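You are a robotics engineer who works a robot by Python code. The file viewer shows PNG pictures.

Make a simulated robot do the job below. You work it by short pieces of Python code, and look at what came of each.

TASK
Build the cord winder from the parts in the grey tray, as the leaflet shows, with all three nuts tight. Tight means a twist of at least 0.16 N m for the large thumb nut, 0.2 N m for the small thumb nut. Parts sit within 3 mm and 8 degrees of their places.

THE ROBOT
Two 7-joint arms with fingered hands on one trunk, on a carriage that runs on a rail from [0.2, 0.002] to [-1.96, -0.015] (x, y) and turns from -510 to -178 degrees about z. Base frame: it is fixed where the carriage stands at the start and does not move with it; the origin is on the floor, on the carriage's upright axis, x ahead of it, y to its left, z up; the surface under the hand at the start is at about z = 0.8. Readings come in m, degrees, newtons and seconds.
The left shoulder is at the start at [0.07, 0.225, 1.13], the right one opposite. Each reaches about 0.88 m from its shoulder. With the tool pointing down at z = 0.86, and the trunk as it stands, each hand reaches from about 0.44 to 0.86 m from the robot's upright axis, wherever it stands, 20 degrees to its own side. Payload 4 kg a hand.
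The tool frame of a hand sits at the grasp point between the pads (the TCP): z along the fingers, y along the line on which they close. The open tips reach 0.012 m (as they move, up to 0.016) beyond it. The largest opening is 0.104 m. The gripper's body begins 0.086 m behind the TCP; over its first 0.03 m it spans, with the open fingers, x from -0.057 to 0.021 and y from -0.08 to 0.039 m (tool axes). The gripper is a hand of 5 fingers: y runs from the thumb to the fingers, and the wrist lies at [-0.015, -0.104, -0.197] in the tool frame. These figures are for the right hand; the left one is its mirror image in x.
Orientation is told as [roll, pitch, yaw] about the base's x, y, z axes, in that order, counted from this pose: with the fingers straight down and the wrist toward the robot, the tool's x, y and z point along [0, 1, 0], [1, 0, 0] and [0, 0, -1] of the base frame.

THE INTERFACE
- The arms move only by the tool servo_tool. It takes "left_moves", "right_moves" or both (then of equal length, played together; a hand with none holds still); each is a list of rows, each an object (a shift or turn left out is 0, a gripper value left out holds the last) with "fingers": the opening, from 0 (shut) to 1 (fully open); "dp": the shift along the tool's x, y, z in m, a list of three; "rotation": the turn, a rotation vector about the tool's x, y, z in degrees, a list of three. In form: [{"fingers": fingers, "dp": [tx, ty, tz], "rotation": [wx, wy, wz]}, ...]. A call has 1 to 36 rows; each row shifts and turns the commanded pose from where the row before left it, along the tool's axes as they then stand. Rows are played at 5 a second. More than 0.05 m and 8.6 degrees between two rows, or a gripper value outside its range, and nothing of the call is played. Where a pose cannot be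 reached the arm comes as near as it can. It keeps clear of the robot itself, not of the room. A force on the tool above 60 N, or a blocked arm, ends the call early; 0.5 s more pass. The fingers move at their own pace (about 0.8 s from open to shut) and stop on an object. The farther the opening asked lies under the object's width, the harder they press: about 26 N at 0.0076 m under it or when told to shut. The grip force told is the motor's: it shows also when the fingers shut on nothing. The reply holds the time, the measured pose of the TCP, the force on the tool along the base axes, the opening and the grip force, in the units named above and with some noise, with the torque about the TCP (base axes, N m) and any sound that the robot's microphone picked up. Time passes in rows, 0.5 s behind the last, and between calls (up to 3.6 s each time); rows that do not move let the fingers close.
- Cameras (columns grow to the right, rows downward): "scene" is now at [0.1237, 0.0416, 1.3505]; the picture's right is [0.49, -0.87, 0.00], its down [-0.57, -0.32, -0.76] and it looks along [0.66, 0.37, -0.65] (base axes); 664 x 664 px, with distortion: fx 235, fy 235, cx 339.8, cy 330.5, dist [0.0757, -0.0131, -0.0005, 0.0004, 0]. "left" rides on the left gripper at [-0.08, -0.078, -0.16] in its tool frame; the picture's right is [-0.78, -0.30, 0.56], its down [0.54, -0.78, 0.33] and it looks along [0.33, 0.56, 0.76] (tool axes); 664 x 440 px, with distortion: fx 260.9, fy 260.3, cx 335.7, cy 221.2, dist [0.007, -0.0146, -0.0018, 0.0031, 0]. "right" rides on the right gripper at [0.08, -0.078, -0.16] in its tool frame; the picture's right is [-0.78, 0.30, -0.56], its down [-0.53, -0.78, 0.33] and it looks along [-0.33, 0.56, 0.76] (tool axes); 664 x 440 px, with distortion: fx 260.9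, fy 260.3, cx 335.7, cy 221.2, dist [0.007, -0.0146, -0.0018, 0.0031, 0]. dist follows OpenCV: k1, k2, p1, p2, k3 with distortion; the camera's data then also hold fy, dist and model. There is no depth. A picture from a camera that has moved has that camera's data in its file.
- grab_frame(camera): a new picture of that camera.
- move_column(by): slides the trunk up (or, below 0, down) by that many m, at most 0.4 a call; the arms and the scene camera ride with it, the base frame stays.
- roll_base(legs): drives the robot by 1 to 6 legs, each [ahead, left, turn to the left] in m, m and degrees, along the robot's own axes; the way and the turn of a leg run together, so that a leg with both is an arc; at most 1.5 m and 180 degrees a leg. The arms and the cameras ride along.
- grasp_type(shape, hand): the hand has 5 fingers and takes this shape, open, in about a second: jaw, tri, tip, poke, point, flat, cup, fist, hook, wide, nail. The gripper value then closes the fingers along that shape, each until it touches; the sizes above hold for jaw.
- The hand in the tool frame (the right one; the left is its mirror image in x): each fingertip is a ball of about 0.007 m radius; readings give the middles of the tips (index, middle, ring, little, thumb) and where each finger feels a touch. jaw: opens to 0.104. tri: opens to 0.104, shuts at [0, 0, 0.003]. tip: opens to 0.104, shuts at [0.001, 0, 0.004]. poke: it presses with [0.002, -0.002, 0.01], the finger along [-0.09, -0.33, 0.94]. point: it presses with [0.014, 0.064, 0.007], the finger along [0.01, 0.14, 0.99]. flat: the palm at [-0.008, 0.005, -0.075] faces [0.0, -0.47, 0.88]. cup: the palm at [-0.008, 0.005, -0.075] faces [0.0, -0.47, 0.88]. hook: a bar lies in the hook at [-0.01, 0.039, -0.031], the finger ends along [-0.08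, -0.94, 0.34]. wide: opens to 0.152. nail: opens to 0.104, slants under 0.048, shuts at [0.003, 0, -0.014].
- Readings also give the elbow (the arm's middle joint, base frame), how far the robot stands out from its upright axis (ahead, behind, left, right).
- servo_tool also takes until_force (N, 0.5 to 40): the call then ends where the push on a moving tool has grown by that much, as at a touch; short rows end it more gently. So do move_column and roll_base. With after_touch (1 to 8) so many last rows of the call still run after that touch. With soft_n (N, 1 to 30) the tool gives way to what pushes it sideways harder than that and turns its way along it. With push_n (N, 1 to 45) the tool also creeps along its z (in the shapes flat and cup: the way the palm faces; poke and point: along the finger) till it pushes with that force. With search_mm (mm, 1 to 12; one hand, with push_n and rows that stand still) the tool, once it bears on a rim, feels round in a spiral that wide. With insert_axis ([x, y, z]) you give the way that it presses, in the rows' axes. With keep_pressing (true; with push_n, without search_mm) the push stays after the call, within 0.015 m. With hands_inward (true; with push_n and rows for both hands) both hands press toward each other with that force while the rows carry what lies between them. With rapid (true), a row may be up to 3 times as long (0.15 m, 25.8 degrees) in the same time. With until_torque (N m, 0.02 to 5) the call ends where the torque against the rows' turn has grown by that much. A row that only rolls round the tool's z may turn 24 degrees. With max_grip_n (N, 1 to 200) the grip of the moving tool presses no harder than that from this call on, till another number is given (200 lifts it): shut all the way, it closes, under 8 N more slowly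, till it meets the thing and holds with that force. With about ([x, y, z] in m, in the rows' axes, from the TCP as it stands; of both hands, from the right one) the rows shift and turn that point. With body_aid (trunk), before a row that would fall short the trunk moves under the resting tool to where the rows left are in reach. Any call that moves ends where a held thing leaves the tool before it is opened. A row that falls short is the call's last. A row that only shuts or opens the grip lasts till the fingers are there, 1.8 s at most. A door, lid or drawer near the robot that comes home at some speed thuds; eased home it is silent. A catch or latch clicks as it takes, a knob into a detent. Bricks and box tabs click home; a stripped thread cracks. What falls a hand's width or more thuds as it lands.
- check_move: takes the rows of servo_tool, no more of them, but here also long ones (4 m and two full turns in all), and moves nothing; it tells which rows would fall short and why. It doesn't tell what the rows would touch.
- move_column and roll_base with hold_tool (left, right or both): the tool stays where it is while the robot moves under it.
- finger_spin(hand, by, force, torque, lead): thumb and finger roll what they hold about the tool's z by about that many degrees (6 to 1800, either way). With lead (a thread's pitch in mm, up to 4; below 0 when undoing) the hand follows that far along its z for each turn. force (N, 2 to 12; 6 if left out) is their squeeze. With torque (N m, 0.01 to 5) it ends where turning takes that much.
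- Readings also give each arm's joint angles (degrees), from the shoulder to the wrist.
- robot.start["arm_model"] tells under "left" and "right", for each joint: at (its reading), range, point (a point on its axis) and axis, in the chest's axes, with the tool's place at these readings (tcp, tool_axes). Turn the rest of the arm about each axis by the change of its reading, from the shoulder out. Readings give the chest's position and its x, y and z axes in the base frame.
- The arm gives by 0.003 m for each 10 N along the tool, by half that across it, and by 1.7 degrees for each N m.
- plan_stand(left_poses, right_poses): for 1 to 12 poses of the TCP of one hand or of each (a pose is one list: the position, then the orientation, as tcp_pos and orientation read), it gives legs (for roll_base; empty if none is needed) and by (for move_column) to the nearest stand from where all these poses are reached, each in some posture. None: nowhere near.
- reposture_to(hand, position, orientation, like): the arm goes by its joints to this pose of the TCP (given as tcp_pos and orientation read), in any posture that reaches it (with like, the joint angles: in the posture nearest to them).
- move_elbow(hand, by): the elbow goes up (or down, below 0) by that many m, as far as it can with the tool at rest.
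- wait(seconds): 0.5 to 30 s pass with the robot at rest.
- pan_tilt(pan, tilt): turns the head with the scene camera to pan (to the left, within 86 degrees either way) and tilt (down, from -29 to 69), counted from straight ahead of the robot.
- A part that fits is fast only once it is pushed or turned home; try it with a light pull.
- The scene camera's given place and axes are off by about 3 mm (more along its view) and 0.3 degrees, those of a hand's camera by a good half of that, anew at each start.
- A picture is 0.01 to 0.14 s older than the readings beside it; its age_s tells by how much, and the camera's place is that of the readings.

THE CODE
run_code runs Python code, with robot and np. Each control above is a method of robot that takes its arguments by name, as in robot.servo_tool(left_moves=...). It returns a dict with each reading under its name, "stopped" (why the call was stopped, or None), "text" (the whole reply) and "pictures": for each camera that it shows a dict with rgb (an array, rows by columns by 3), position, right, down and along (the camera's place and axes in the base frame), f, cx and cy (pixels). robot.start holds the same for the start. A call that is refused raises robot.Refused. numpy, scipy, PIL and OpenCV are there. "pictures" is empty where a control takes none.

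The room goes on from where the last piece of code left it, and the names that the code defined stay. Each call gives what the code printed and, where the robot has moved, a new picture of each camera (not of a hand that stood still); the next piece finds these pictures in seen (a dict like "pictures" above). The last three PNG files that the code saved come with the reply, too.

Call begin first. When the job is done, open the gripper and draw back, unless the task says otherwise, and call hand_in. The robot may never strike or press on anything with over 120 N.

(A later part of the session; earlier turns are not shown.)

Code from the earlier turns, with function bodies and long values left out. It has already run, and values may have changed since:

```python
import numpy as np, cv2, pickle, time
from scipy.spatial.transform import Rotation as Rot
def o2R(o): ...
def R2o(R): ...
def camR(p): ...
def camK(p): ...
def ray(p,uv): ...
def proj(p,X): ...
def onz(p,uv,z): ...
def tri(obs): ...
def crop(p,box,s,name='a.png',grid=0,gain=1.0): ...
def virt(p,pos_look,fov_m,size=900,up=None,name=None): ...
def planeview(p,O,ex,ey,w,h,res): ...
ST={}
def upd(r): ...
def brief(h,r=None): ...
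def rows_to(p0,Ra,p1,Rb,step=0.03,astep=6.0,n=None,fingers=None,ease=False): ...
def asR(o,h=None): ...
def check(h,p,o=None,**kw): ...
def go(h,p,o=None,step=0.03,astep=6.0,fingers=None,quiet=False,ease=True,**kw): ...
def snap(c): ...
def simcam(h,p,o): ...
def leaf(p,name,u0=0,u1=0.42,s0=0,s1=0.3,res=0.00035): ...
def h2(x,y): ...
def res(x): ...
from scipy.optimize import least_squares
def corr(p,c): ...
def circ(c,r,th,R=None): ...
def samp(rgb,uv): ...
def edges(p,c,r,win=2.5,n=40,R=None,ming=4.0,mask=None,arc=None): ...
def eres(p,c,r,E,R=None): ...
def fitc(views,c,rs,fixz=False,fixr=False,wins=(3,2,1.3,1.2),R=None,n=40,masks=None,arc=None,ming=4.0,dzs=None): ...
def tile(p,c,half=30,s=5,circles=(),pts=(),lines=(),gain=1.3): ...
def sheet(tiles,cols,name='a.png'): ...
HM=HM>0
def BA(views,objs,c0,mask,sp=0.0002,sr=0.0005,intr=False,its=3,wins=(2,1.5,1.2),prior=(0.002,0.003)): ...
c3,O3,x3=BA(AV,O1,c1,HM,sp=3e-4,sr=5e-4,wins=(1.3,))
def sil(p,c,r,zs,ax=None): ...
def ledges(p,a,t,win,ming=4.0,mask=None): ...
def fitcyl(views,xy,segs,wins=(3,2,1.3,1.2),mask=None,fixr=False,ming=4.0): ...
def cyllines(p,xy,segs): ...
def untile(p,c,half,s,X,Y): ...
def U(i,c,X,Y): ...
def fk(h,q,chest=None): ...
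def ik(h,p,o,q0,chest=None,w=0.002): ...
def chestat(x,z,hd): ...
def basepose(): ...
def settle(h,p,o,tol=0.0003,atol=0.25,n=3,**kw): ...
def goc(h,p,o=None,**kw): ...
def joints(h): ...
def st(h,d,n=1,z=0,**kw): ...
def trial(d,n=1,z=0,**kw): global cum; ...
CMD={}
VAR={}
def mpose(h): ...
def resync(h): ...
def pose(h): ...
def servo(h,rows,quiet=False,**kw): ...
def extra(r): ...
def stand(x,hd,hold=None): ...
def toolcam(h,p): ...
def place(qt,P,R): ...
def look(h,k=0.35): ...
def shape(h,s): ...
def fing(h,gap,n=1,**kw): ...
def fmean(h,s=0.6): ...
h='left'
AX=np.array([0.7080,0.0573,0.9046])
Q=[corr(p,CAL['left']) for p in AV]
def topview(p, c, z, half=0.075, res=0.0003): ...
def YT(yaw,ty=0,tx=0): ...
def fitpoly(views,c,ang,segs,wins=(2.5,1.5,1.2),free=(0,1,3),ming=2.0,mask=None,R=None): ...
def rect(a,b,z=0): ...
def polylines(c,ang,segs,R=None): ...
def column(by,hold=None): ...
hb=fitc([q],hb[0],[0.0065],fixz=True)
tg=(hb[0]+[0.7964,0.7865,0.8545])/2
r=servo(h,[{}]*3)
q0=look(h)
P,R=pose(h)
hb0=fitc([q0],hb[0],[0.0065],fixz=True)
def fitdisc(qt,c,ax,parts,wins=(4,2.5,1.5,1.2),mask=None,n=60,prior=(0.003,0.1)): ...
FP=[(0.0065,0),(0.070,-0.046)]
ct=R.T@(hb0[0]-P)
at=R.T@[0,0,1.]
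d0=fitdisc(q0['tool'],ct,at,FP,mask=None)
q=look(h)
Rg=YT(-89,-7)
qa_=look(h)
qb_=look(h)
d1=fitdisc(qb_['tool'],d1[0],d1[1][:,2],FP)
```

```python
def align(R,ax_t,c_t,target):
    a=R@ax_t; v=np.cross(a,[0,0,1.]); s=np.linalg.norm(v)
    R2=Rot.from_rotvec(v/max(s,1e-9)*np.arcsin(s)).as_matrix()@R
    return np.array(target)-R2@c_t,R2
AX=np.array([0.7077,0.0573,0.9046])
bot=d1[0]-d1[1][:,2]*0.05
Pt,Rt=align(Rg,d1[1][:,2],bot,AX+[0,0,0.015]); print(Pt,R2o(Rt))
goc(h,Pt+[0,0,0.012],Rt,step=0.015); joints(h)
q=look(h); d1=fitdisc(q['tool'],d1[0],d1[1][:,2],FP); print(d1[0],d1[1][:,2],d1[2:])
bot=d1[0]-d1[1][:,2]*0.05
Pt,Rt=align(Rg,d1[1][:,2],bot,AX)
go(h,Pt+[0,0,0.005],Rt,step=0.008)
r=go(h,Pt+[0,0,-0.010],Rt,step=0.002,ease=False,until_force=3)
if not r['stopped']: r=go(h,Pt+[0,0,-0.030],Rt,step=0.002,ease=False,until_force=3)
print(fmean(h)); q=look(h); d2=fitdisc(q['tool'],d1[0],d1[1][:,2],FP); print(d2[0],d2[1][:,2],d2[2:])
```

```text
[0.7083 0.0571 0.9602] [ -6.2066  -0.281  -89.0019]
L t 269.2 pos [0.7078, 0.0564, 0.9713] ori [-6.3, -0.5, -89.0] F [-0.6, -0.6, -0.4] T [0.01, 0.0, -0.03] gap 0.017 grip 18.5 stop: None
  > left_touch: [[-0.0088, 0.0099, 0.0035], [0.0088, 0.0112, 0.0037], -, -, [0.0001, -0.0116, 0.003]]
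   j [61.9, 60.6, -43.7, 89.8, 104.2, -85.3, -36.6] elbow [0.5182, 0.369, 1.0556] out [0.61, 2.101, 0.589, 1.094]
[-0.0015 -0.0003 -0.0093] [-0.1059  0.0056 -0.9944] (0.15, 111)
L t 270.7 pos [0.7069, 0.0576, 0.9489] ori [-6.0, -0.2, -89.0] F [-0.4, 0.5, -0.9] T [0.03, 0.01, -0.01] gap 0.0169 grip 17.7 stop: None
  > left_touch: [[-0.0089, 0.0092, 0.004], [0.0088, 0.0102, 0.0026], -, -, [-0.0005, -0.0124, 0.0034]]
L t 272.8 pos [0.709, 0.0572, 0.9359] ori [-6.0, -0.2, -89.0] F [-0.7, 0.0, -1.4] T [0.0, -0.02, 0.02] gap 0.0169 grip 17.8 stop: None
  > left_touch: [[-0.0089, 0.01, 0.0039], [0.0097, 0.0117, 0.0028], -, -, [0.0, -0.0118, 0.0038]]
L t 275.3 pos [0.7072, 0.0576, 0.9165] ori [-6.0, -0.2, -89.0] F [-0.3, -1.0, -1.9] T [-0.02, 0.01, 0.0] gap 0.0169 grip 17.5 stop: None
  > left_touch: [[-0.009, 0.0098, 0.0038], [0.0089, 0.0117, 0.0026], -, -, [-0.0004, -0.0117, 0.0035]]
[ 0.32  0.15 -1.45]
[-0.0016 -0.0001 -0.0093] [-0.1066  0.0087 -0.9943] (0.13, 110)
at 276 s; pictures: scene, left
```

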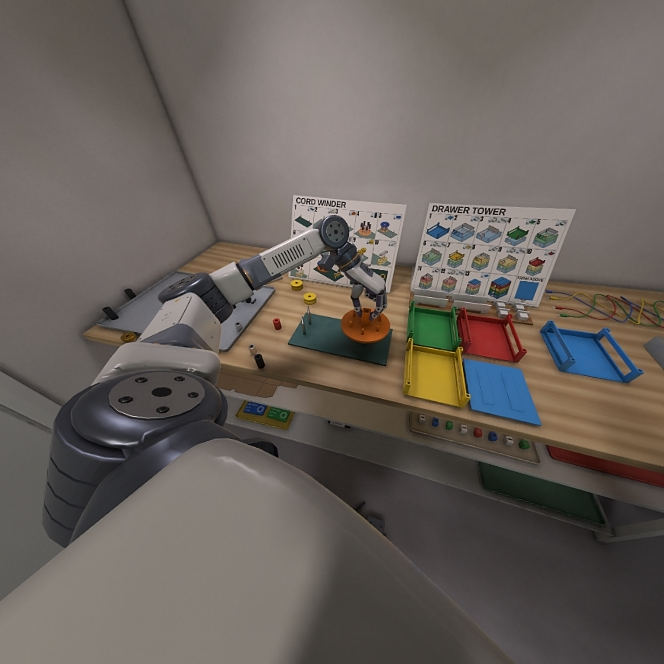

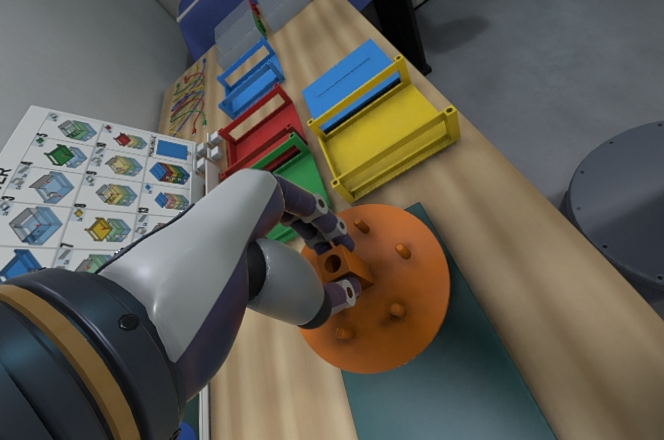

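```python
r=go(h,Pt+[0,0,-0.074],Rt,step=0.004,ease=False,until_force=4)
if not r['stopped']: r=go(h,Pt+[0,0,-0.090],Rt,step=0.0012,ease=False,until_force=3)
print(fmean(h)); P,R=pose(h); print('bottom z',(P+R@bot))
q=look(h); sheet([tile(q,AX-[0,0,0.05],100,4)],1,'b.png')
```

```text
L t 278.8 pos [0.7082, 0.0576, 0.8718] ori [-6.0, -0.2, -89.0] F [-1.1, 1.1, -0.4] T [0.0, -0.01, 0.02] gap 0.0169 grip 18.0 stop: None
  > left_touch: [[-0.0095, 0.0098, 0.0034], [0.008, 0.0101, 0.0036], -, -, [0.0002, -0.0115, 0.003]]
L t 281.5 pos [0.7105, 0.0566, 0.8632] ori [-6.0, -0.2, -89.0] F [-0.3, -0.1, 1.0] T [0.01, 0.0, -0.01] gap 0.0172 grip 17.7 stop: stopped in row 11 (left hand): the force on the tool changed by as much as was asked; the commanded pose now lies on the row's line, as far along as the tool got
  > left_touch: [[-0.0091, 0.0103, 0.0034], [0.0083, 0.0102, 0.0025], -, -, [-0.0001, -0.0116, 0.0029]]
  > stopped in row 11 (left hand): the force on the tool changed by as much as was asked; the commanded pose now lies on the row's line, as far along as the tool got
[0.34 0.32 0.31]
bottom z [0.71   0.057  0.8226]
at 282 s; pictures: scene, left, b.png
```

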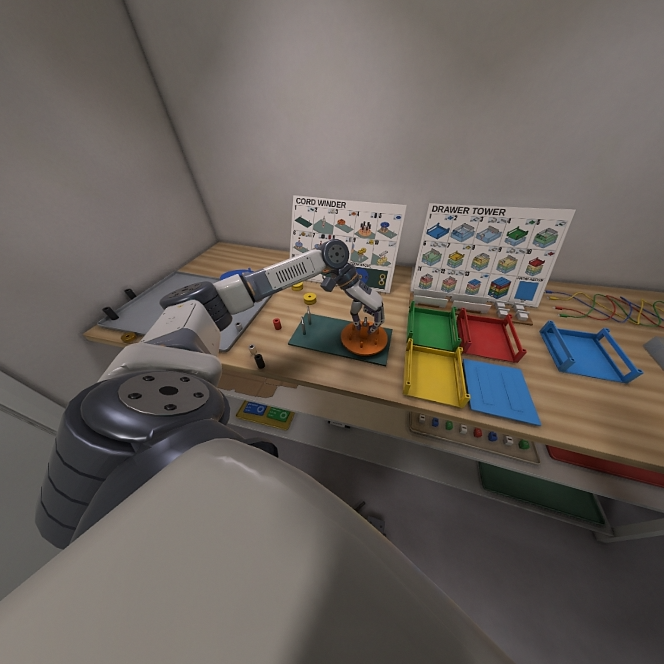

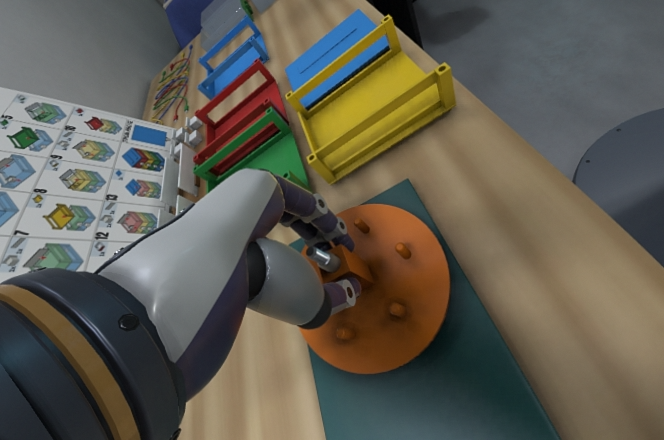

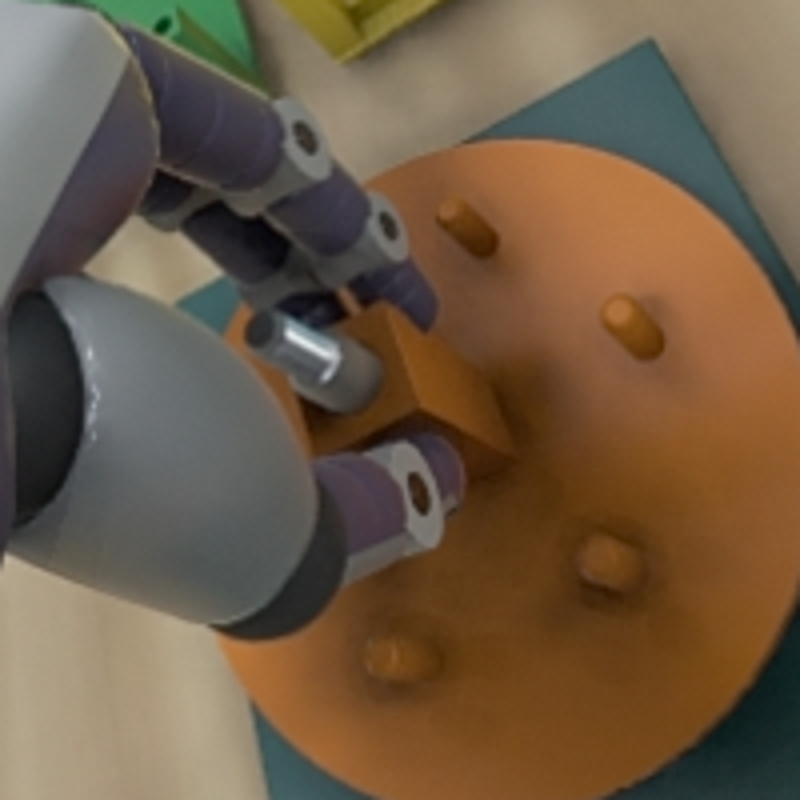

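```python
lib8=r'''
def servo(h,rows,quiet=False,**kw):
    P,R=pose(h); P0,R0_=P.copy(),R.copy(); path=[(P,R)]
    ab=np.array(kw.get('about',[0,0,0]),float)
    for w in rows:
        A=P+R@ab+R@np.array(w.get('dp',[0,0,0]),float); R=R@Rot.from_rotvec(np.radians(w.get('rotation',[0,0,0]))).as_matrix(); P=A-R@ab; path.append((P,R))
    r=upd(robot.servo_tool(**{h+'_moves':rows},**kw)); Pm,Rm=mpose(h)
    dr=Rot.from_matrix(R.T@Rm).as_rotvec()
    load=np.linalg.norm(r[h+'_ft_force'])>4.5
    D=P-P0; d=np.linalg.norm(D); a=np.degrees(np.linalg.norm(Rot.from_matrix(R0_.T@R).as_rotvec()))
    if r['stopped'] and "row's line" in r['stopped'] and a<1 and d>0.001 and 'after_touch' not in kw and 'soft_n' not in kw:
        u=D/d; CMD[h]=(P0+u*np.dot(Pm-P0,u),R); VAR[h][0]+=0.15
    elif r['stopped'] or any(k in kw for k in('push_n','soft_n','search_mm')) or 'out of reach' in r['text'] or (not load and (np.linalg.norm(Pm-P)>0.0045 or np.degrees(np.linalg.norm(dr))>1.2)): resync(h)
    else:
        v=VAR[h]
        if d>0.0012 and not load:
            v[0]+=0.01+2*d; k=v[0]/(v[0]+1); P=P+k*(Pm-P); v[0]*=1-k
        if a>0.5 and not load:
            v[1]+=0.02+a*0.005; k=v[1]/(v[1]+1); R=R@Rot.from_rotvec(k*dr).as_matrix(); v[1]*=1-k
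        CMD[h]=(P,R)
    if not quiet: brief(h); extra(r)
    return r
def brief(h,r=None):
    r=r or ST
    print(h[0].upper(),'t',r['time_s'],'pos',r[h+'_tcp_pos'],'ori',r[h+'_orientation'],'F',r[h+'_ft_force'],'T',r[h+'_ft_torque'],'gap',r[h+'_finger_gap'],'grip',r[h+'_finger_force'])
def extra(r):
    known=('time_s','left_','right_','trunk travel','robot x','stands out','chest ','head pan','left joints allow','right joints allow')
    for l in r['text'].split('\n'):
        if not l.startswith(known): print('  >',l.replace("the force on the tool changed by as much as was asked; the commanded pose now lies on the row's line, as far along as the tool got",'FORCE'))
'''
open('lib8.py','w').write(lib8); exec(lib8)
CMD[h]=(np.r_[Pt[:2],0.8632],Rt)
fing(h,0.042,2)
go(h,[Pt[0],Pt[1],0.94],Rt,step=0.012)
FV=[]
for P,o in (([0.735,0.085,0.935],[0,0,-80]),([0.715,0.095,0.935],[0,0,-45]),([0.68,0.095,0.935],[0,0,-10]),([0.675,0.07,0.935],[0,0,15])):
    t=check(h,P,o).split('\n')[0]
    if not t.startswith('every'): print(P,o,t); continue
    go(h,P,o,step=0.02,quiet=True); joints(h); servo(h,[{}],quiet=True); FV.append(look(h))
ff=fitc(FV,[AX[0],AX[1],0.8255],[0.070],masks=[HM]*4,wins=(4,2.5,1.5,1.2),n=60); print(ff)
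sheet([topview(q,AX,ff[0][2],0.075,0.00025) for q in FV],2)
```

```text
L t 283.6 pos [0.7106, 0.0566, 0.8629] ori [-6.0, -0.2, -89.0] F [-0.7, 0.4, 0.1] T [-0.02, -0.03, 0.04] gap 0.0432 grip 0.0
L t 286.1 pos [0.7087, 0.0572, 0.9403] ori [-6.0, -0.2, -89.0] F [-0.3, -0.2, -0.6] T [-0.02, -0.01, -0.01] gap 0.0432 grip 0.0
   j [54.9, 65.7, -42.5, 93.0, 97.7, -74.7, -35.3] elbow [0.4972, 0.3956, 1.0556] out [0.613, 2.101, 0.602, 1.094]
   j [49.9, 75.2, -43.3, 111.6, 75.8, -64.2, 13.2] elbow [0.4642, 0.4325, 1.0731] out [0.594, 2.101, 0.624, 1.094]
   j [50.6, 72.9, -45.6, 126.2, 52.0, -83.8, 62.0] elbow [0.4758, 0.424, 1.0703] out [0.557, 2.101, 0.621, 1.094]
   j [56.9, 58.5, -50.4, 124.5, 42.6, -109.8, 85.8] elbow [0.5186, 0.3577, 1.0382] out [0.553, 2.101, 0.584, 1.094]
(array([0.7086, 0.0567, 0.8257]), array([0.0704]), 0.31, 196)
at 295 s; pictures: scene, left, a.png
```

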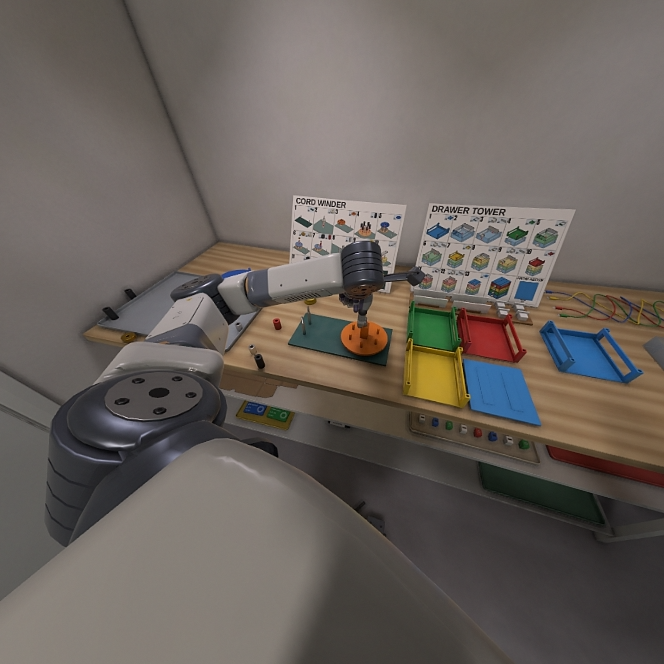

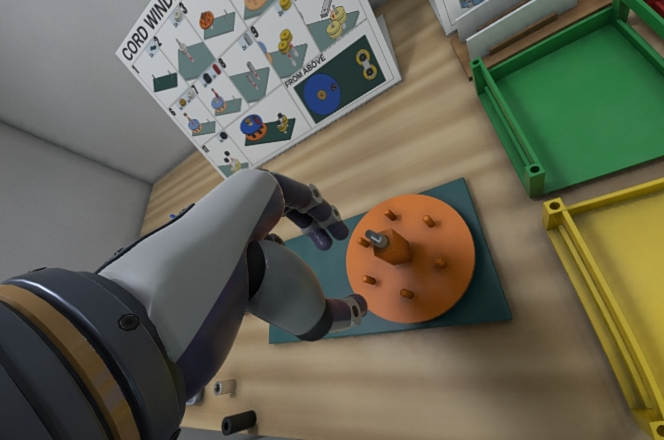

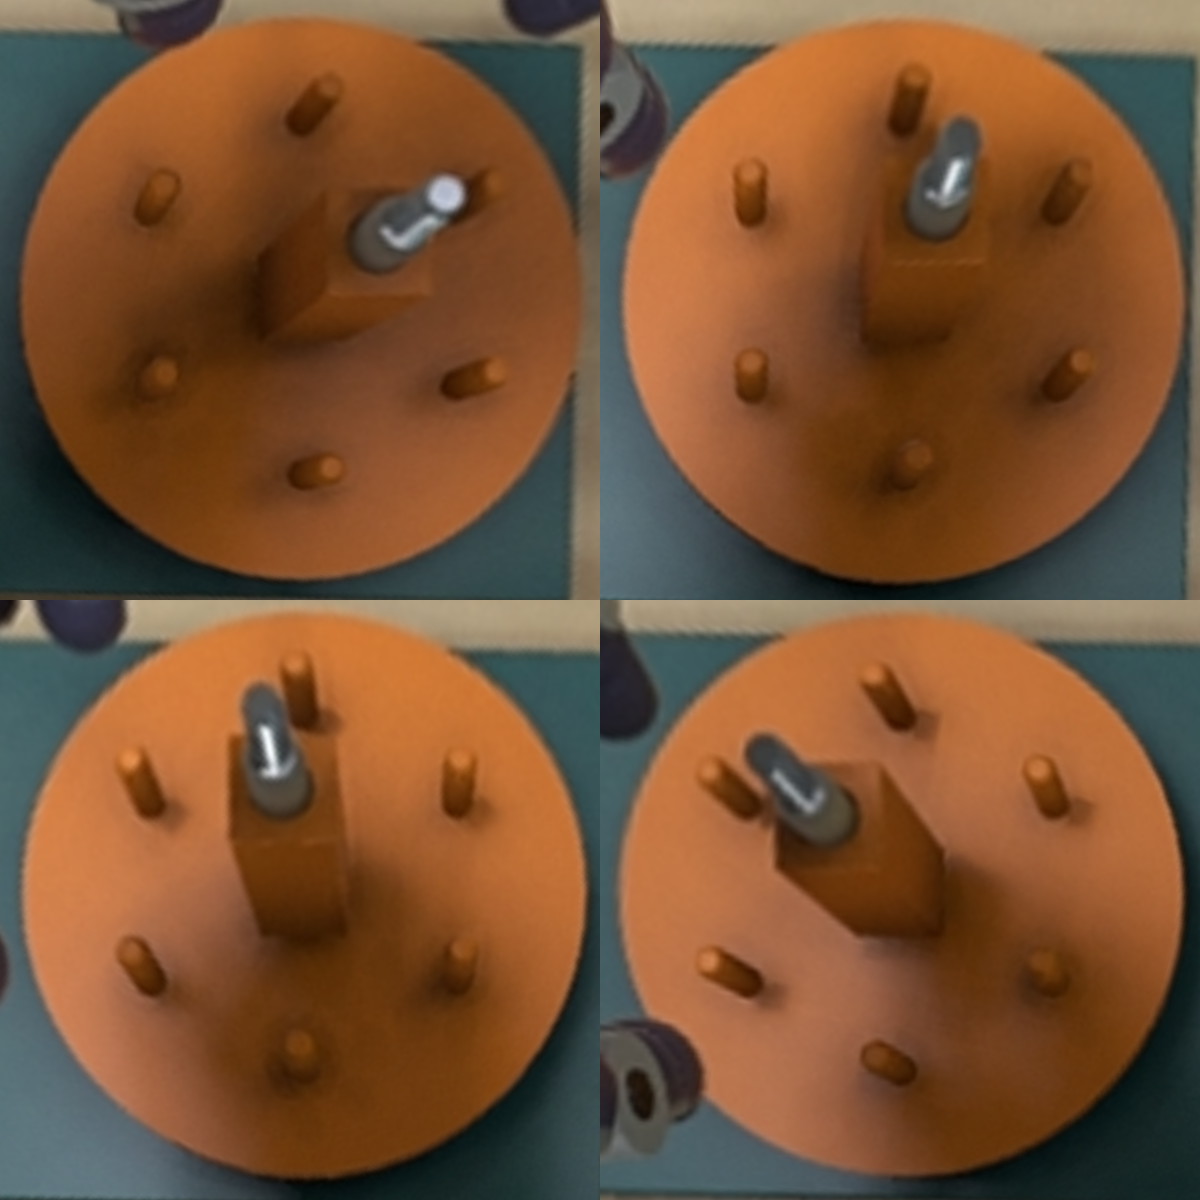

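```python
def pinxy(x,k): a=x[2]+np.radians(60*k); return np.array([x[0]+x[3]*np.cos(a),x[1]+x[3]*np.sin(a),0])
def fitpins(views,x0,ks=range(6),free=(0,1,2,3,4),zs=np.linspace(0.829,0.840,6),wins=(2.5,1.5,1.2),mask=None,prior=(0.002,0.002,0.05,0.002,0.002)):
    x=np.array(x0,float); free=list(free); xi=x.copy(); pr=np.array(prior)[free]
    for w in wins:
        E=[]
        for p in views:
            for k in ks:
                c=pinxy(x,k); v=c[:2]-p['position'][:2]
                if np.linalg.norm(v)<0.03: continue
                a=proj(p,sil(p,c,x[4],zs)); t=proj(p,sil(p,c,x[4],zs+1e-4))-a; t/=np.linalg.norm(t,axis=1)[:,None]
                E.append((p,k,ledges(p,a,t,w,3.0,mask)))
        def f(y):
            z=x.copy(); z[free]=y
            return np.concatenate([(np.sum((proj(p,sil(p,pinxy(z,k),z[4],zs))-e)*nr,1)*np.sqrt(np.minimum(g,15)/15))[ok] for p,k,(ok,e,nr,g) in E]+[0.3*(y-xi[free])/pr])
        s=least_squares(f,x[free],loss='soft_l1',f_scale=0.25,x_scale=0.001); x[free]=s.x
    return x,float(np.median(np.abs(s.fun)).round(2)),len(s.fun)
PX=fitpins(FV,[0.7084,0.0568,0,0.045,0.004],mask=HM); print(PX,np.degrees(PX[0][2])); PX=PX[0]
for q in FV: print(fitpins([q],PX,free=(0,1),mask=HM))
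def pintile(q,x,half=75,s=4,ks=range(6),zt=0.8445):
    return tile(q,np.r_[x[:2],0.835],half,s,[(pinxy(x,k)+[0,0,zt],0.003) for k in ks],lines=sum([cyllines(q,pinxy(x,k),[(x[4],0.8265,zt-0.002)]) for k in ks],[]))
sheet([pintile(q,PX) for q in FV],2)
```

```text
(array([0.7087, 0.0563, 0.0029, 0.0441, 0.0039]), 0.19, 266) 0.16394480288951965
(array([0.7083, 0.057 , 0.0029, 0.0441, 0.0039]), 0.09, 70)
(array([0.7079, 0.0564, 0.0029, 0.0441, 0.0039]), 0.06, 67)
(array([0.7095, 0.0563, 0.0029, 0.0441, 0.0039]), 0.06, 69)
(array([0.7092, 0.057 , 0.0029, 0.0441, 0.0039]), 0.04, 60)
at 295 s; pictures: a.png
```

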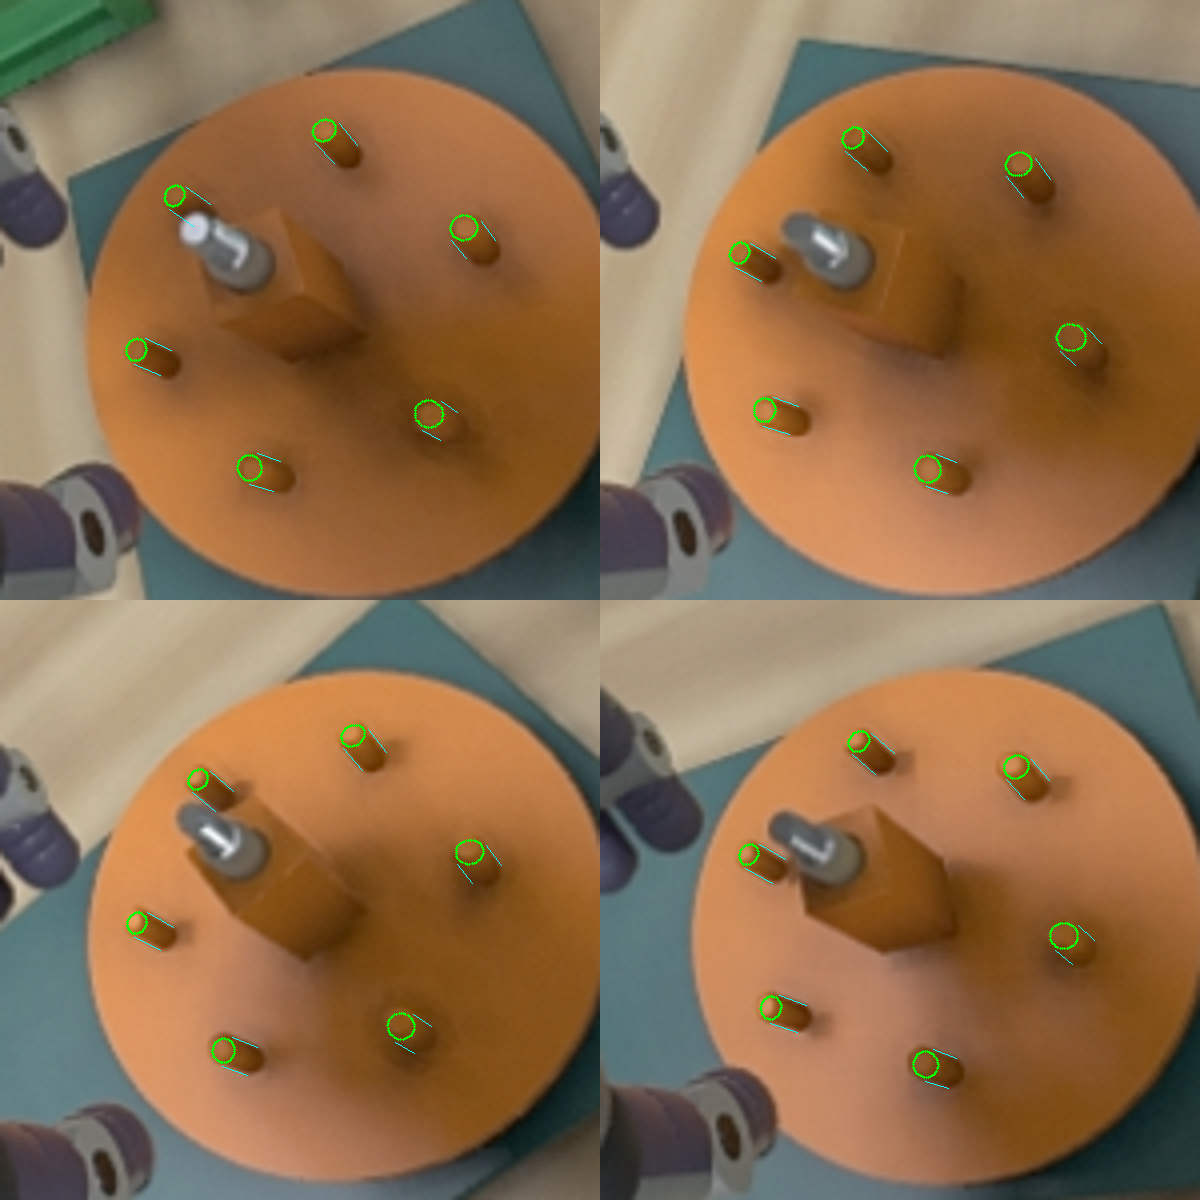

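```python
lib9=r'''
def fitbody(qts,c,ax,r,rin,L,wins=(3,2,1.3,1.2),mask=None,zprior=0.0004,tprior=0.08,outer=True):
    """cylinder with top centre c, axis ax (up), length L; fits position and tilt"""
    qts=qts if isinstance(qts,list) else [qts]
    ax=np.array(ax,float)/np.linalg.norm(ax); u=np.cross(ax,[0.3,1,0.1]); u/=np.linalg.norm(u); B=np.c_[u,np.cross(ax,u),ax]
    x=np.r_[c,0,0]; x0=x.copy(); zs=-np.linspace(0.15,0.92,10)*L
    def G(x): return B@Rot.from_rotvec([x[3],x[4],0]).as_matrix()
    for w in wins:
        Rm=G(x); a3=Rm[:,2]; E=[]
        for p in qts:
            v=Rm.T@(p['position']-x[:3]); az=np.degrees(np.arctan2(v[1],v[0]))
            ec=[(rr,0,edges(p,x[:3],rr,w,32,Rm,3.0,mask)) for rr in ([r] if outer else [])+([rin] if rin else [])]
            ec.append((r,-L,edges(p,x[:3]-a3*L,r,w,24,Rm,4.0,mask,arc=(az-80,az+80))))
            a=proj(p,sil(p,x[:3],r,zs,a3)); t=proj(p,sil(p,x[:3],r,zs+1e-4,a3))-a; t/=np.linalg.norm(t,axis=1)[:,None]
            E.append((p,ec,ledges(p,a,t,w,4.0,mask)))
        def f(x):
            Rm=G(x); a3=Rm[:,2]; o=[]
            for p,ec,(ok,e,nr,g) in E:
                o+=[eres(p,x[:3]+a3*dz,rr,ee,Rm) for rr,dz,ee in ec]
                o.append((np.sum((proj(p,sil(p,x[:3],r,zs,a3))-e)*nr,1)*np.sqrt(np.minimum(g,25)/25))[ok])
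            return np.concatenate(o+[[np.dot(x[:3]-x0[:3],ax)/zprior*0.6]]*8+[0.3*x[3:]/tprior])
        s=least_squares(f,x,loss='soft_l1',f_scale=0.2,x_scale=[1e-3]*3+[1e-2]*2); x=s.x
    Rm=G(x)
    return dict(c=x[:3],R=Rm,ax=Rm[:,2],bot=x[:3]-Rm[:,2]*L,r=r,rin=rin,L=L,med=float(np.median(np.abs(s.fun)).round(2)))
def bodytile(p,b,half=45,s=6,**kw):
    a=sil(p,b['c'],b['r'],[0,-b['L']],b['ax'])
    return tile(p,(b['c']+b['bot'])/2,half,s,[(b['c'],b['r'],b['R']),(b['bot'],b['r'],b['R'])]+([(b['c'],b['rin'],b['R'])] if b['rin'] else []),lines=[a[:2],a[2:]],**kw)
def pb(b): print('  top',(b['c']*1000).round(2),'bot',(b['bot']*1000).round(2),'tilt',np.degrees(np.arcsin(b['ax'][:2])).round(2),b['med'])
def travel(h,P,o,z=0.97,step=0.03):
    P0,R=pose(h)
    if P0[2]<z-0.01: goc(h,[P0[0],P0[1],z],R,step=0.02,quiet=True)
    goc(h,[P[0],P[1],max(z,P[2])],o,step=step,quiet=True)
    if P[2]<z-0.002: goc(h,P,o,step=0.02,quiet=True)
    brief(h); joints(h)
def pick(h,top,r,rin,L,yaw,depth=0.009,force=12,gap=None,oy=0.0013,lift=0.03,Rg=None,tz=0.0037):
    Rg=o2R([0,0,yaw]) if Rg is None else Rg
    top=np.array(top,float); gap=gap or 2*r+0.016
    def tcp(c): return c-[0,0,depth]-Rg@[0,oy,tz]
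    if abs(ST[h+'_finger_gap']-gap)>0.003: fing(h,gap,1,quiet=True)
    travel(h,tcp(top)+[0,0,0.05],Rg); q1=look(h)
    b1=fitbody(q1,top,[0,0,1],r,rin,L,wins=(5,3,2,1.3),tprior=0.001,zprior=0.0001)
    goc(h,tcp(b1['c'])+[0,0,0.024],Rg,step=0.012,quiet=True); q2=look(h)
    b2=fitbody(q2,b1['c'],[0,0,1],r,rin,L,tprior=0.001,zprior=0.0001); pb(b1); pb(b2)
    if np.linalg.norm(b1['c']-b2['c'])>0.002 or np.linalg.norm(b2['c']-top)>0.004 or b2['med']>0.35:
        sheet([bodytile(q1,b1),bodytile(q2,b2)],2); raise RuntimeError('fit doubtful')
    c=(b1['c']+2*b2['c'])/3
    rr=go(h,tcp(c),Rg,step=0.005,until_force=3,quiet=True)
    if rr['stopped']: brief(h); extra(rr); sheet([bodytile(look(h),b2)],1); raise RuntimeError('touched on the way down')
    fing(h,0,1,max_grip_n=force,quiet=True); servo(h,[{}]*3); print('  touch',ST.get(h+'_touch'))
    P,R=pose(h); ct=R.T@(c-P); q3=look(h)
    b3=fitbody(q3['tool'],ct,R.T@[0,0,1.],r,rin,L); pb(b3)
    go(h,P+[0,0,lift],R,step=0.007); q4=look(h)
    b4=fitbody(q4['tool'],b3['c'],b3['ax'],r,rin,L); pb(b4)
    sheet([bodytile(q2,b2),bodytile(q3['tool'],b3),bodytile(q4['tool'],b4)],3)
    return b4
'''
open('lib9.py','w').write(lib9); exec(lib9)
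SL=(0.0099,0.0044,0.038)
goc(h,[0.67,0.12,0.97],[0,0,0],quiet=True)
b=pick(h,[0.6315,0.5912,0.8428],*SL,yaw=20)
```

```text
L t 303.8 pos [0.6291, 0.5926, 0.8874] ori [-0.1, 0.1, 19.8] F [0.4, -0.7, -0.2] T [0.0, 0.01, 0.0] gap 0.0357 grip 0.0
   j [61.1, 123.0, -90.1, 92.2, 92.9, -29.5, 19.9] elbow [0.2392, 0.5061, 1.2137] out [0.489, 2.101, 0.825, 1.094]
  top [631.39 590.89 842.8 ] bot [631.26 590.49 804.8 ] tilt [0.2 0.6] 0.13
  top [632.29 591.3  842.8 ] bot [632.2  591.07 804.8 ] tilt [0.14 0.35] 0.14
L t 309.8 pos [0.6301, 0.5907, 0.8375] ori [-0.1, 0.1, 19.8] F [-0.7, 0.1, -0.8] T [0.01, 0.02, -0.02] gap 0.0115 grip 8.6
  touch [[-0.0026, 0.0088, 0.0037], [0.0064, 0.0079, 0.0044], None, None, [-0.0017, -0.0089, 0.0027]]
  top [-0.01  0.59 -5.39] bot [-0.83 -0.78 32.58] tilt [1.23 2.05] 0.11
L t 311.7 pos [0.6288, 0.5898, 0.8692] ori [-0.1, 0.1, 19.9] F [-0.1, -0.7, 0.0] T [0.03, -0.01, 0.02] gap 0.0121 grip 8.4
  top [ 0.3   0.22 -5.39] bot [-0.42 -0.98 32.58] tilt [1.09 1.82] 0.12
at 312 s; pictures: scene, left, a.png
```

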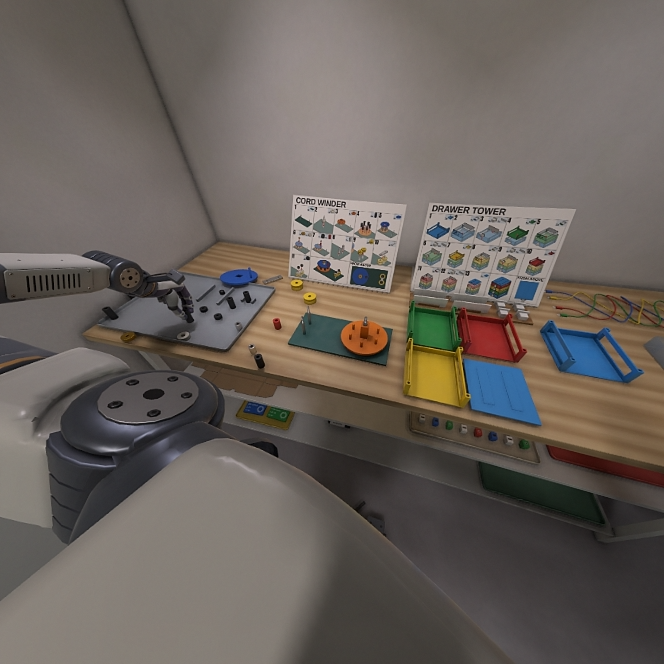

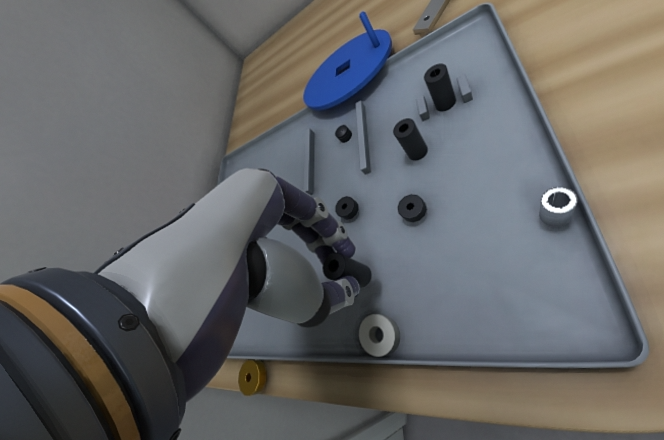

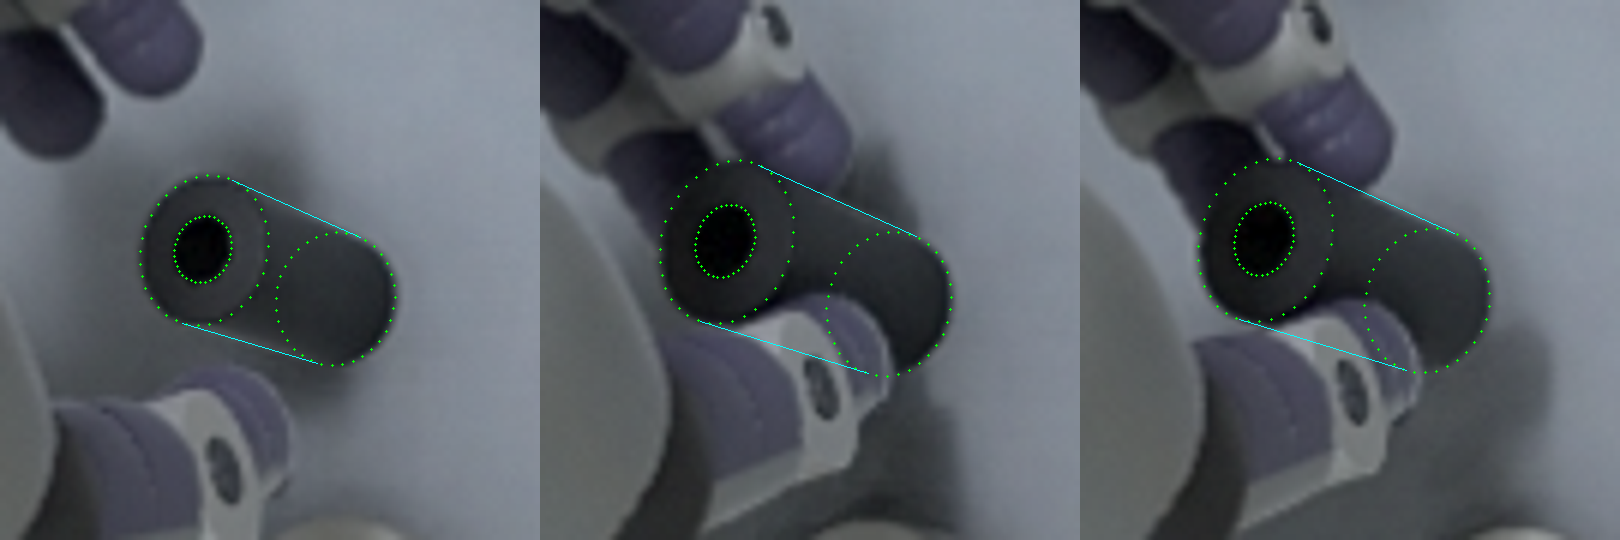

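```python
for n,idx in (('s1',(0,1,2,3,4,5,6)),('s2',(0,1,2,4,5,6)),('s3',(0,1,2,4,6))):
    for L in (0.038,0.039,0.040,0.041):
        bb=fitbody([Q[i] for i in idx],O3[n][0],[0,0,1],0.0099,0.0044,L,zprior=0.01,tprior=1.0); print(n,L,end=''); pb(bb)
```

```text
s1 0.038  top [631.32 591.09 842.48] bot [631.13 590.93 804.49] tilt [0.29 0.24] 0.25
s1 0.039  top [631.31 591.08 842.57] bot [631.1  591.01 803.58] tilt [0.31 0.1 ] 0.23
s1 0.04  top [631.29 591.06 842.77] bot [631.11 591.07 802.77] tilt [ 0.27 -0.02] 0.22
s1 0.041  top [631.28 591.04 842.93] bot [631.22 591.14 801.93] tilt [ 0.09 -0.13] 0.24
s2 0.038  top [751.76 533.89 842.63] bot [750.79 533.98 804.65] tilt [ 1.45 -0.14] 0.27
s2 0.039  top [751.65 533.91 842.8 ] bot [751.22 533.93 803.8 ] tilt [ 0.64 -0.04] 0.27
s2 0.04  top [751.5  533.93 843.03] bot [751.63 533.89 803.03] tilt [-0.2   0.06] 0.26
s2 0.041  top [751.31 533.95 843.31] bot [752.06 533.85 802.31] tilt [-1.05  0.15] 0.26
s3 0.038  top [797.01 499.26 842.43] bot [795.79 499.53 804.45] tilt [ 1.83 -0.41] 0.34
s3 0.039  top [796.89 499.3  842.57] bot [796.38 499.35 803.58] tilt [ 0.75 -0.08] 0.34
s3 0.04  top [796.75 499.35 842.74] bot [796.99 499.21 802.75] tilt [-0.35  0.2 ] 0.33
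s3 0.041  top [796.55 499.41 842.97] bot [797.59 499.1  801.98] tilt [-1.45  0.44] 0.34
at 312 s; pictures: none, as the robot has not moved
```

```python
SL=(0.0099,0.0044,0.040)
ZP=0.8455
def hover_pin(b,k,yaw,dz=0.012):
    Rn=o2R([0,0,yaw]); tg=pinxy(PX,k)+[0,0,ZP]
    Pt,Rt=align(Rn,b['ax'],b['bot'],tg+[0,0,0.035])
    travel(h,Pt,Rt,z=0.96); q1=look(h)
    b=fitbody(q1['tool'],b['c'],b['ax'],*SL); pb(b)
    x1=fitpins([q1],PX,free=(0,1,2),mask=hmask(q1,b)); print(x1,np.degrees(x1[0][2]))
    Pt,Rt=align(Rn,b['ax'],b['bot'],pinxy(x1[0],k)+[0,0,ZP+dz])
    go(h,Pt,Rt,step=0.01); q2=look(h)
    b=fitbody(q2['tool'],b['c'],b['ax'],*SL); pb(b)
    x2=fitpins([q2],x1[0],free=(0,1,2),mask=hmask(q2,b)); print(x2,np.degrees(x2[0][2]))
    sheet([pintile(q1,x1[0],75,4),pintile(q2,x2[0],75,4),bodytile(q2['tool'],b,50,6)],3)
    return b,(x1[0]+x2[0])/2,Rn
def hmask(q,b=None):
    m=np.zeros((440,664),np.uint8)
    cv2.fillPoly(m,[np.array([(0,275),(85,262),(190,195),(240,163),(280,166),(330,200),(358,240),(357,262),(364,285),(360,305),(330,330),(300,335),(250,320),(190,410),(190,440),(0,440)])],1)
    if b is not None:
        th=np.linspace(0,6.28,24); pts=proj(q['tool'],np.vstack([circ(b['c'],b['r']*1.15,th,b['R']),circ(b['bot'],b['r']*1.15,th,b['R'])]))
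        cv2.fillConvexPoly(m,cv2.convexHull(pts.astype(np.int32)),1)
    return m>0
b=fitbody(look(h)['tool'],b['c'],[0,0,-1],*SL); pb(b)
b,X,Rn=hover_pin(b,1,-30)
```

```text
top [ 0.32  0.28 -5.38] bot [ 0.43 -0.14 34.62] tilt [-0.16  0.61] 0.11
L t 319.6 pos [0.7313, 0.0936, 0.9144] ori [-0.1, -0.3, -30.0] F [-0.5, 0.8, -0.3] T [-0.01, -0.01, 0.03] gap 0.0121 grip 8.3
   j [51.9, 73.3, -49.2, 112.8, 62.4, -65.5, 33.5] elbow [0.473, 0.4247, 1.0725] out [0.594, 2.101, 0.621, 1.094]
  top [-1.29 -0.24 -5.37] bot [-0.   -0.7  34.61] tilt [-1.85  0.66] 0.1
(array([0.7093, 0.0577, 0.0025, 0.0441, 0.0039]), 0.07, 67) 0.1404114231374431
L t 321.2 pos [0.7307, 0.0973, 0.8918] ori [-1.9, -0.7, -29.9] F [-0.6, -0.1, -0.6] T [-0.01, -0.02, 0.02] gap 0.0102 grip 8.3
  top [-2.85  0.71 -5.3 ] bot [-0.34 -0.76 34.59] tilt [-3.61  2.11] 0.12
(array([0.709 , 0.0571, 0.0007, 0.0441, 0.0039]), 0.08, 66) 0.042160976591203846
at 321 s; pictures: scene, left, a.png
```

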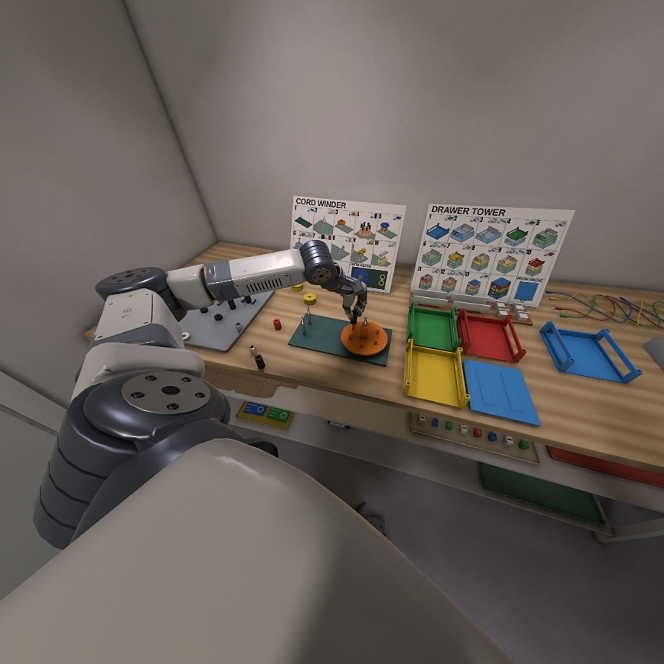

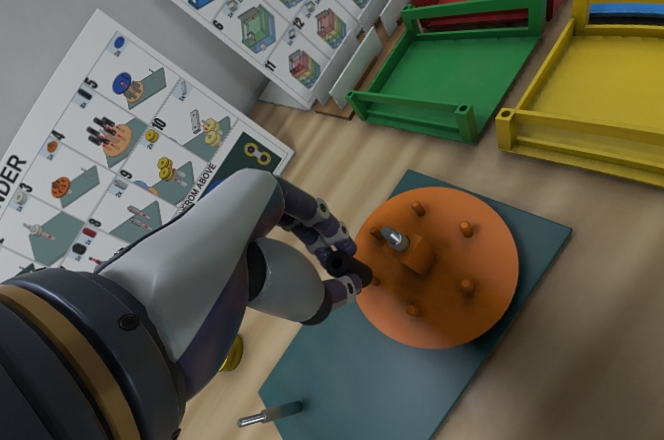

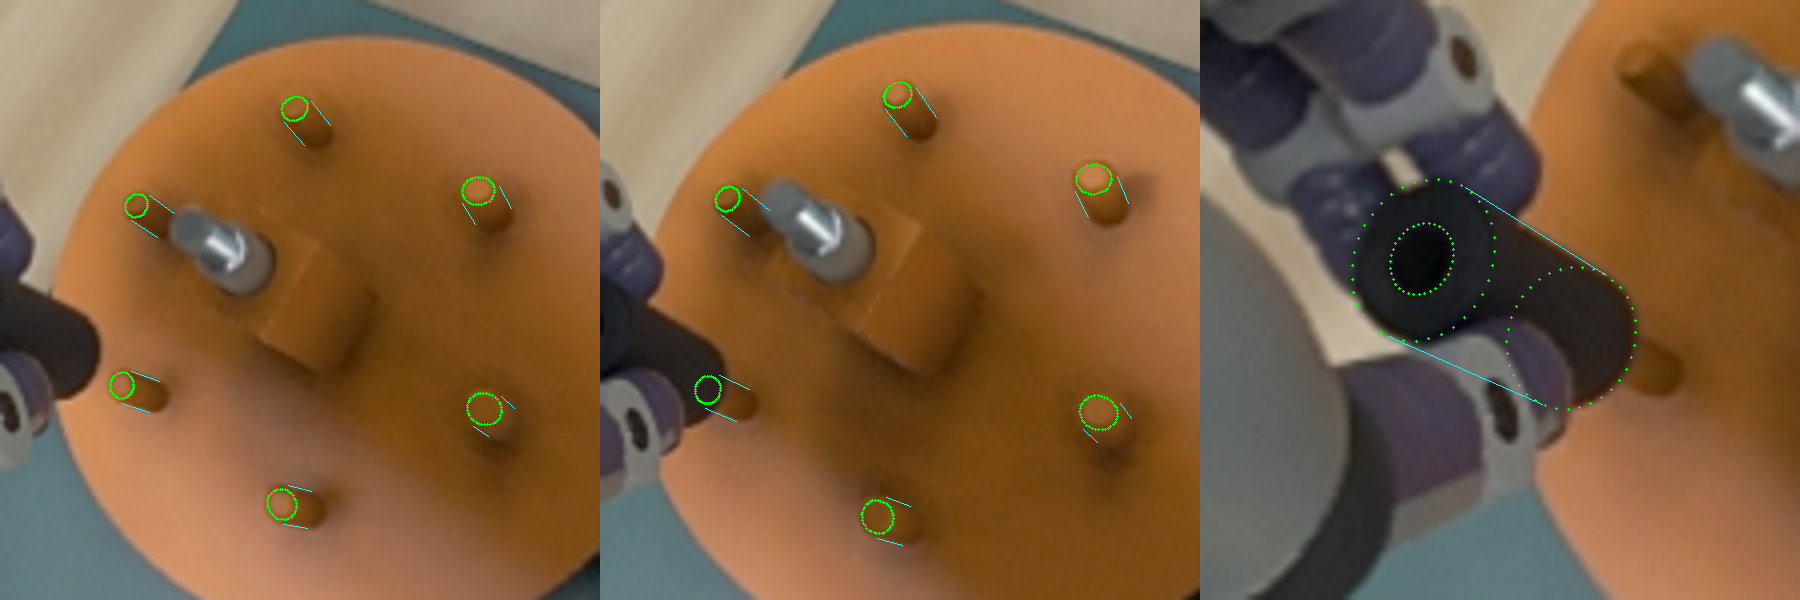

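```python
def insert_pin(b,X,k,Rn):
    q=look(h); b=fitbody(q['tool'],b['c'],b['ax'],*SL,wins=(4,3,2,1.2)); pb(b)
    tg=pinxy(X,k)+[0,0,ZP]
    Pt,Rt=align(Rn,b['ax'],b['bot'],tg)
    go(h,Pt+[0,0,0.004],Rt,step=0.005,quiet=True)
    r=go(h,Pt+[0,0,-0.024],Rt,step=0.0016,ease=False,until_force=3)
    P,R=pose(h); q=look(h); b2=fitbody(q['tool'],b['c'],b['ax'],*SL); pb(b2)
    print('foot',P+R@b['bot'],P+R@b2['bot'],ST.get(h+'_touch'))
    sheet([bodytile(q['tool'],b2,60,6)],1,'b.png')
    return b2
print(ST['left_fingertips'],ST['left_touch'])
b=insert_pin(b,X,1,Rn)
```

```text
[[-0.0085, 0.0123, 0.0042], [0.0093, 0.0114, 0.0041], [0.0253, -0.0041, -0.0656], [0.0366, -0.0061, -0.0706], [-0.0016, -0.0139, 0.0031]] [[-0.0063, 0.008, 0.0035], [0.0045, 0.0077, 0.0044], None, None, [-0.001, -0.0086, 0.0031]]
  top [-2.85  0.71 -5.29] bot [-0.33 -0.76 34.6 ] tilt [-3.6   2.11] 0.11
L t 326.6 pos [0.7318, 0.0971, 0.8616] ori [-3.4, -2.4, -29.8] F [0.1, -0.3, 1.3] T [-0.03, 0.04, -0.02] gap 0.0104 grip 10.5
  > stopped in row 18 (left hand): FORCE
  top [-1.32  0.62 -5.39] bot [-0.01 -0.48 34.57] tilt [-1.87  1.57] 0.1
foot [0.7312 0.0956 0.8271] [0.7316 0.0958 0.8271] [[-0.0064, 0.0078, 0.0024], [0.0057, 0.0065, 0.0043], None, None, [0.0003, -0.0088, 0.003]]
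at 327 s; pictures: scene, left, b.png
```

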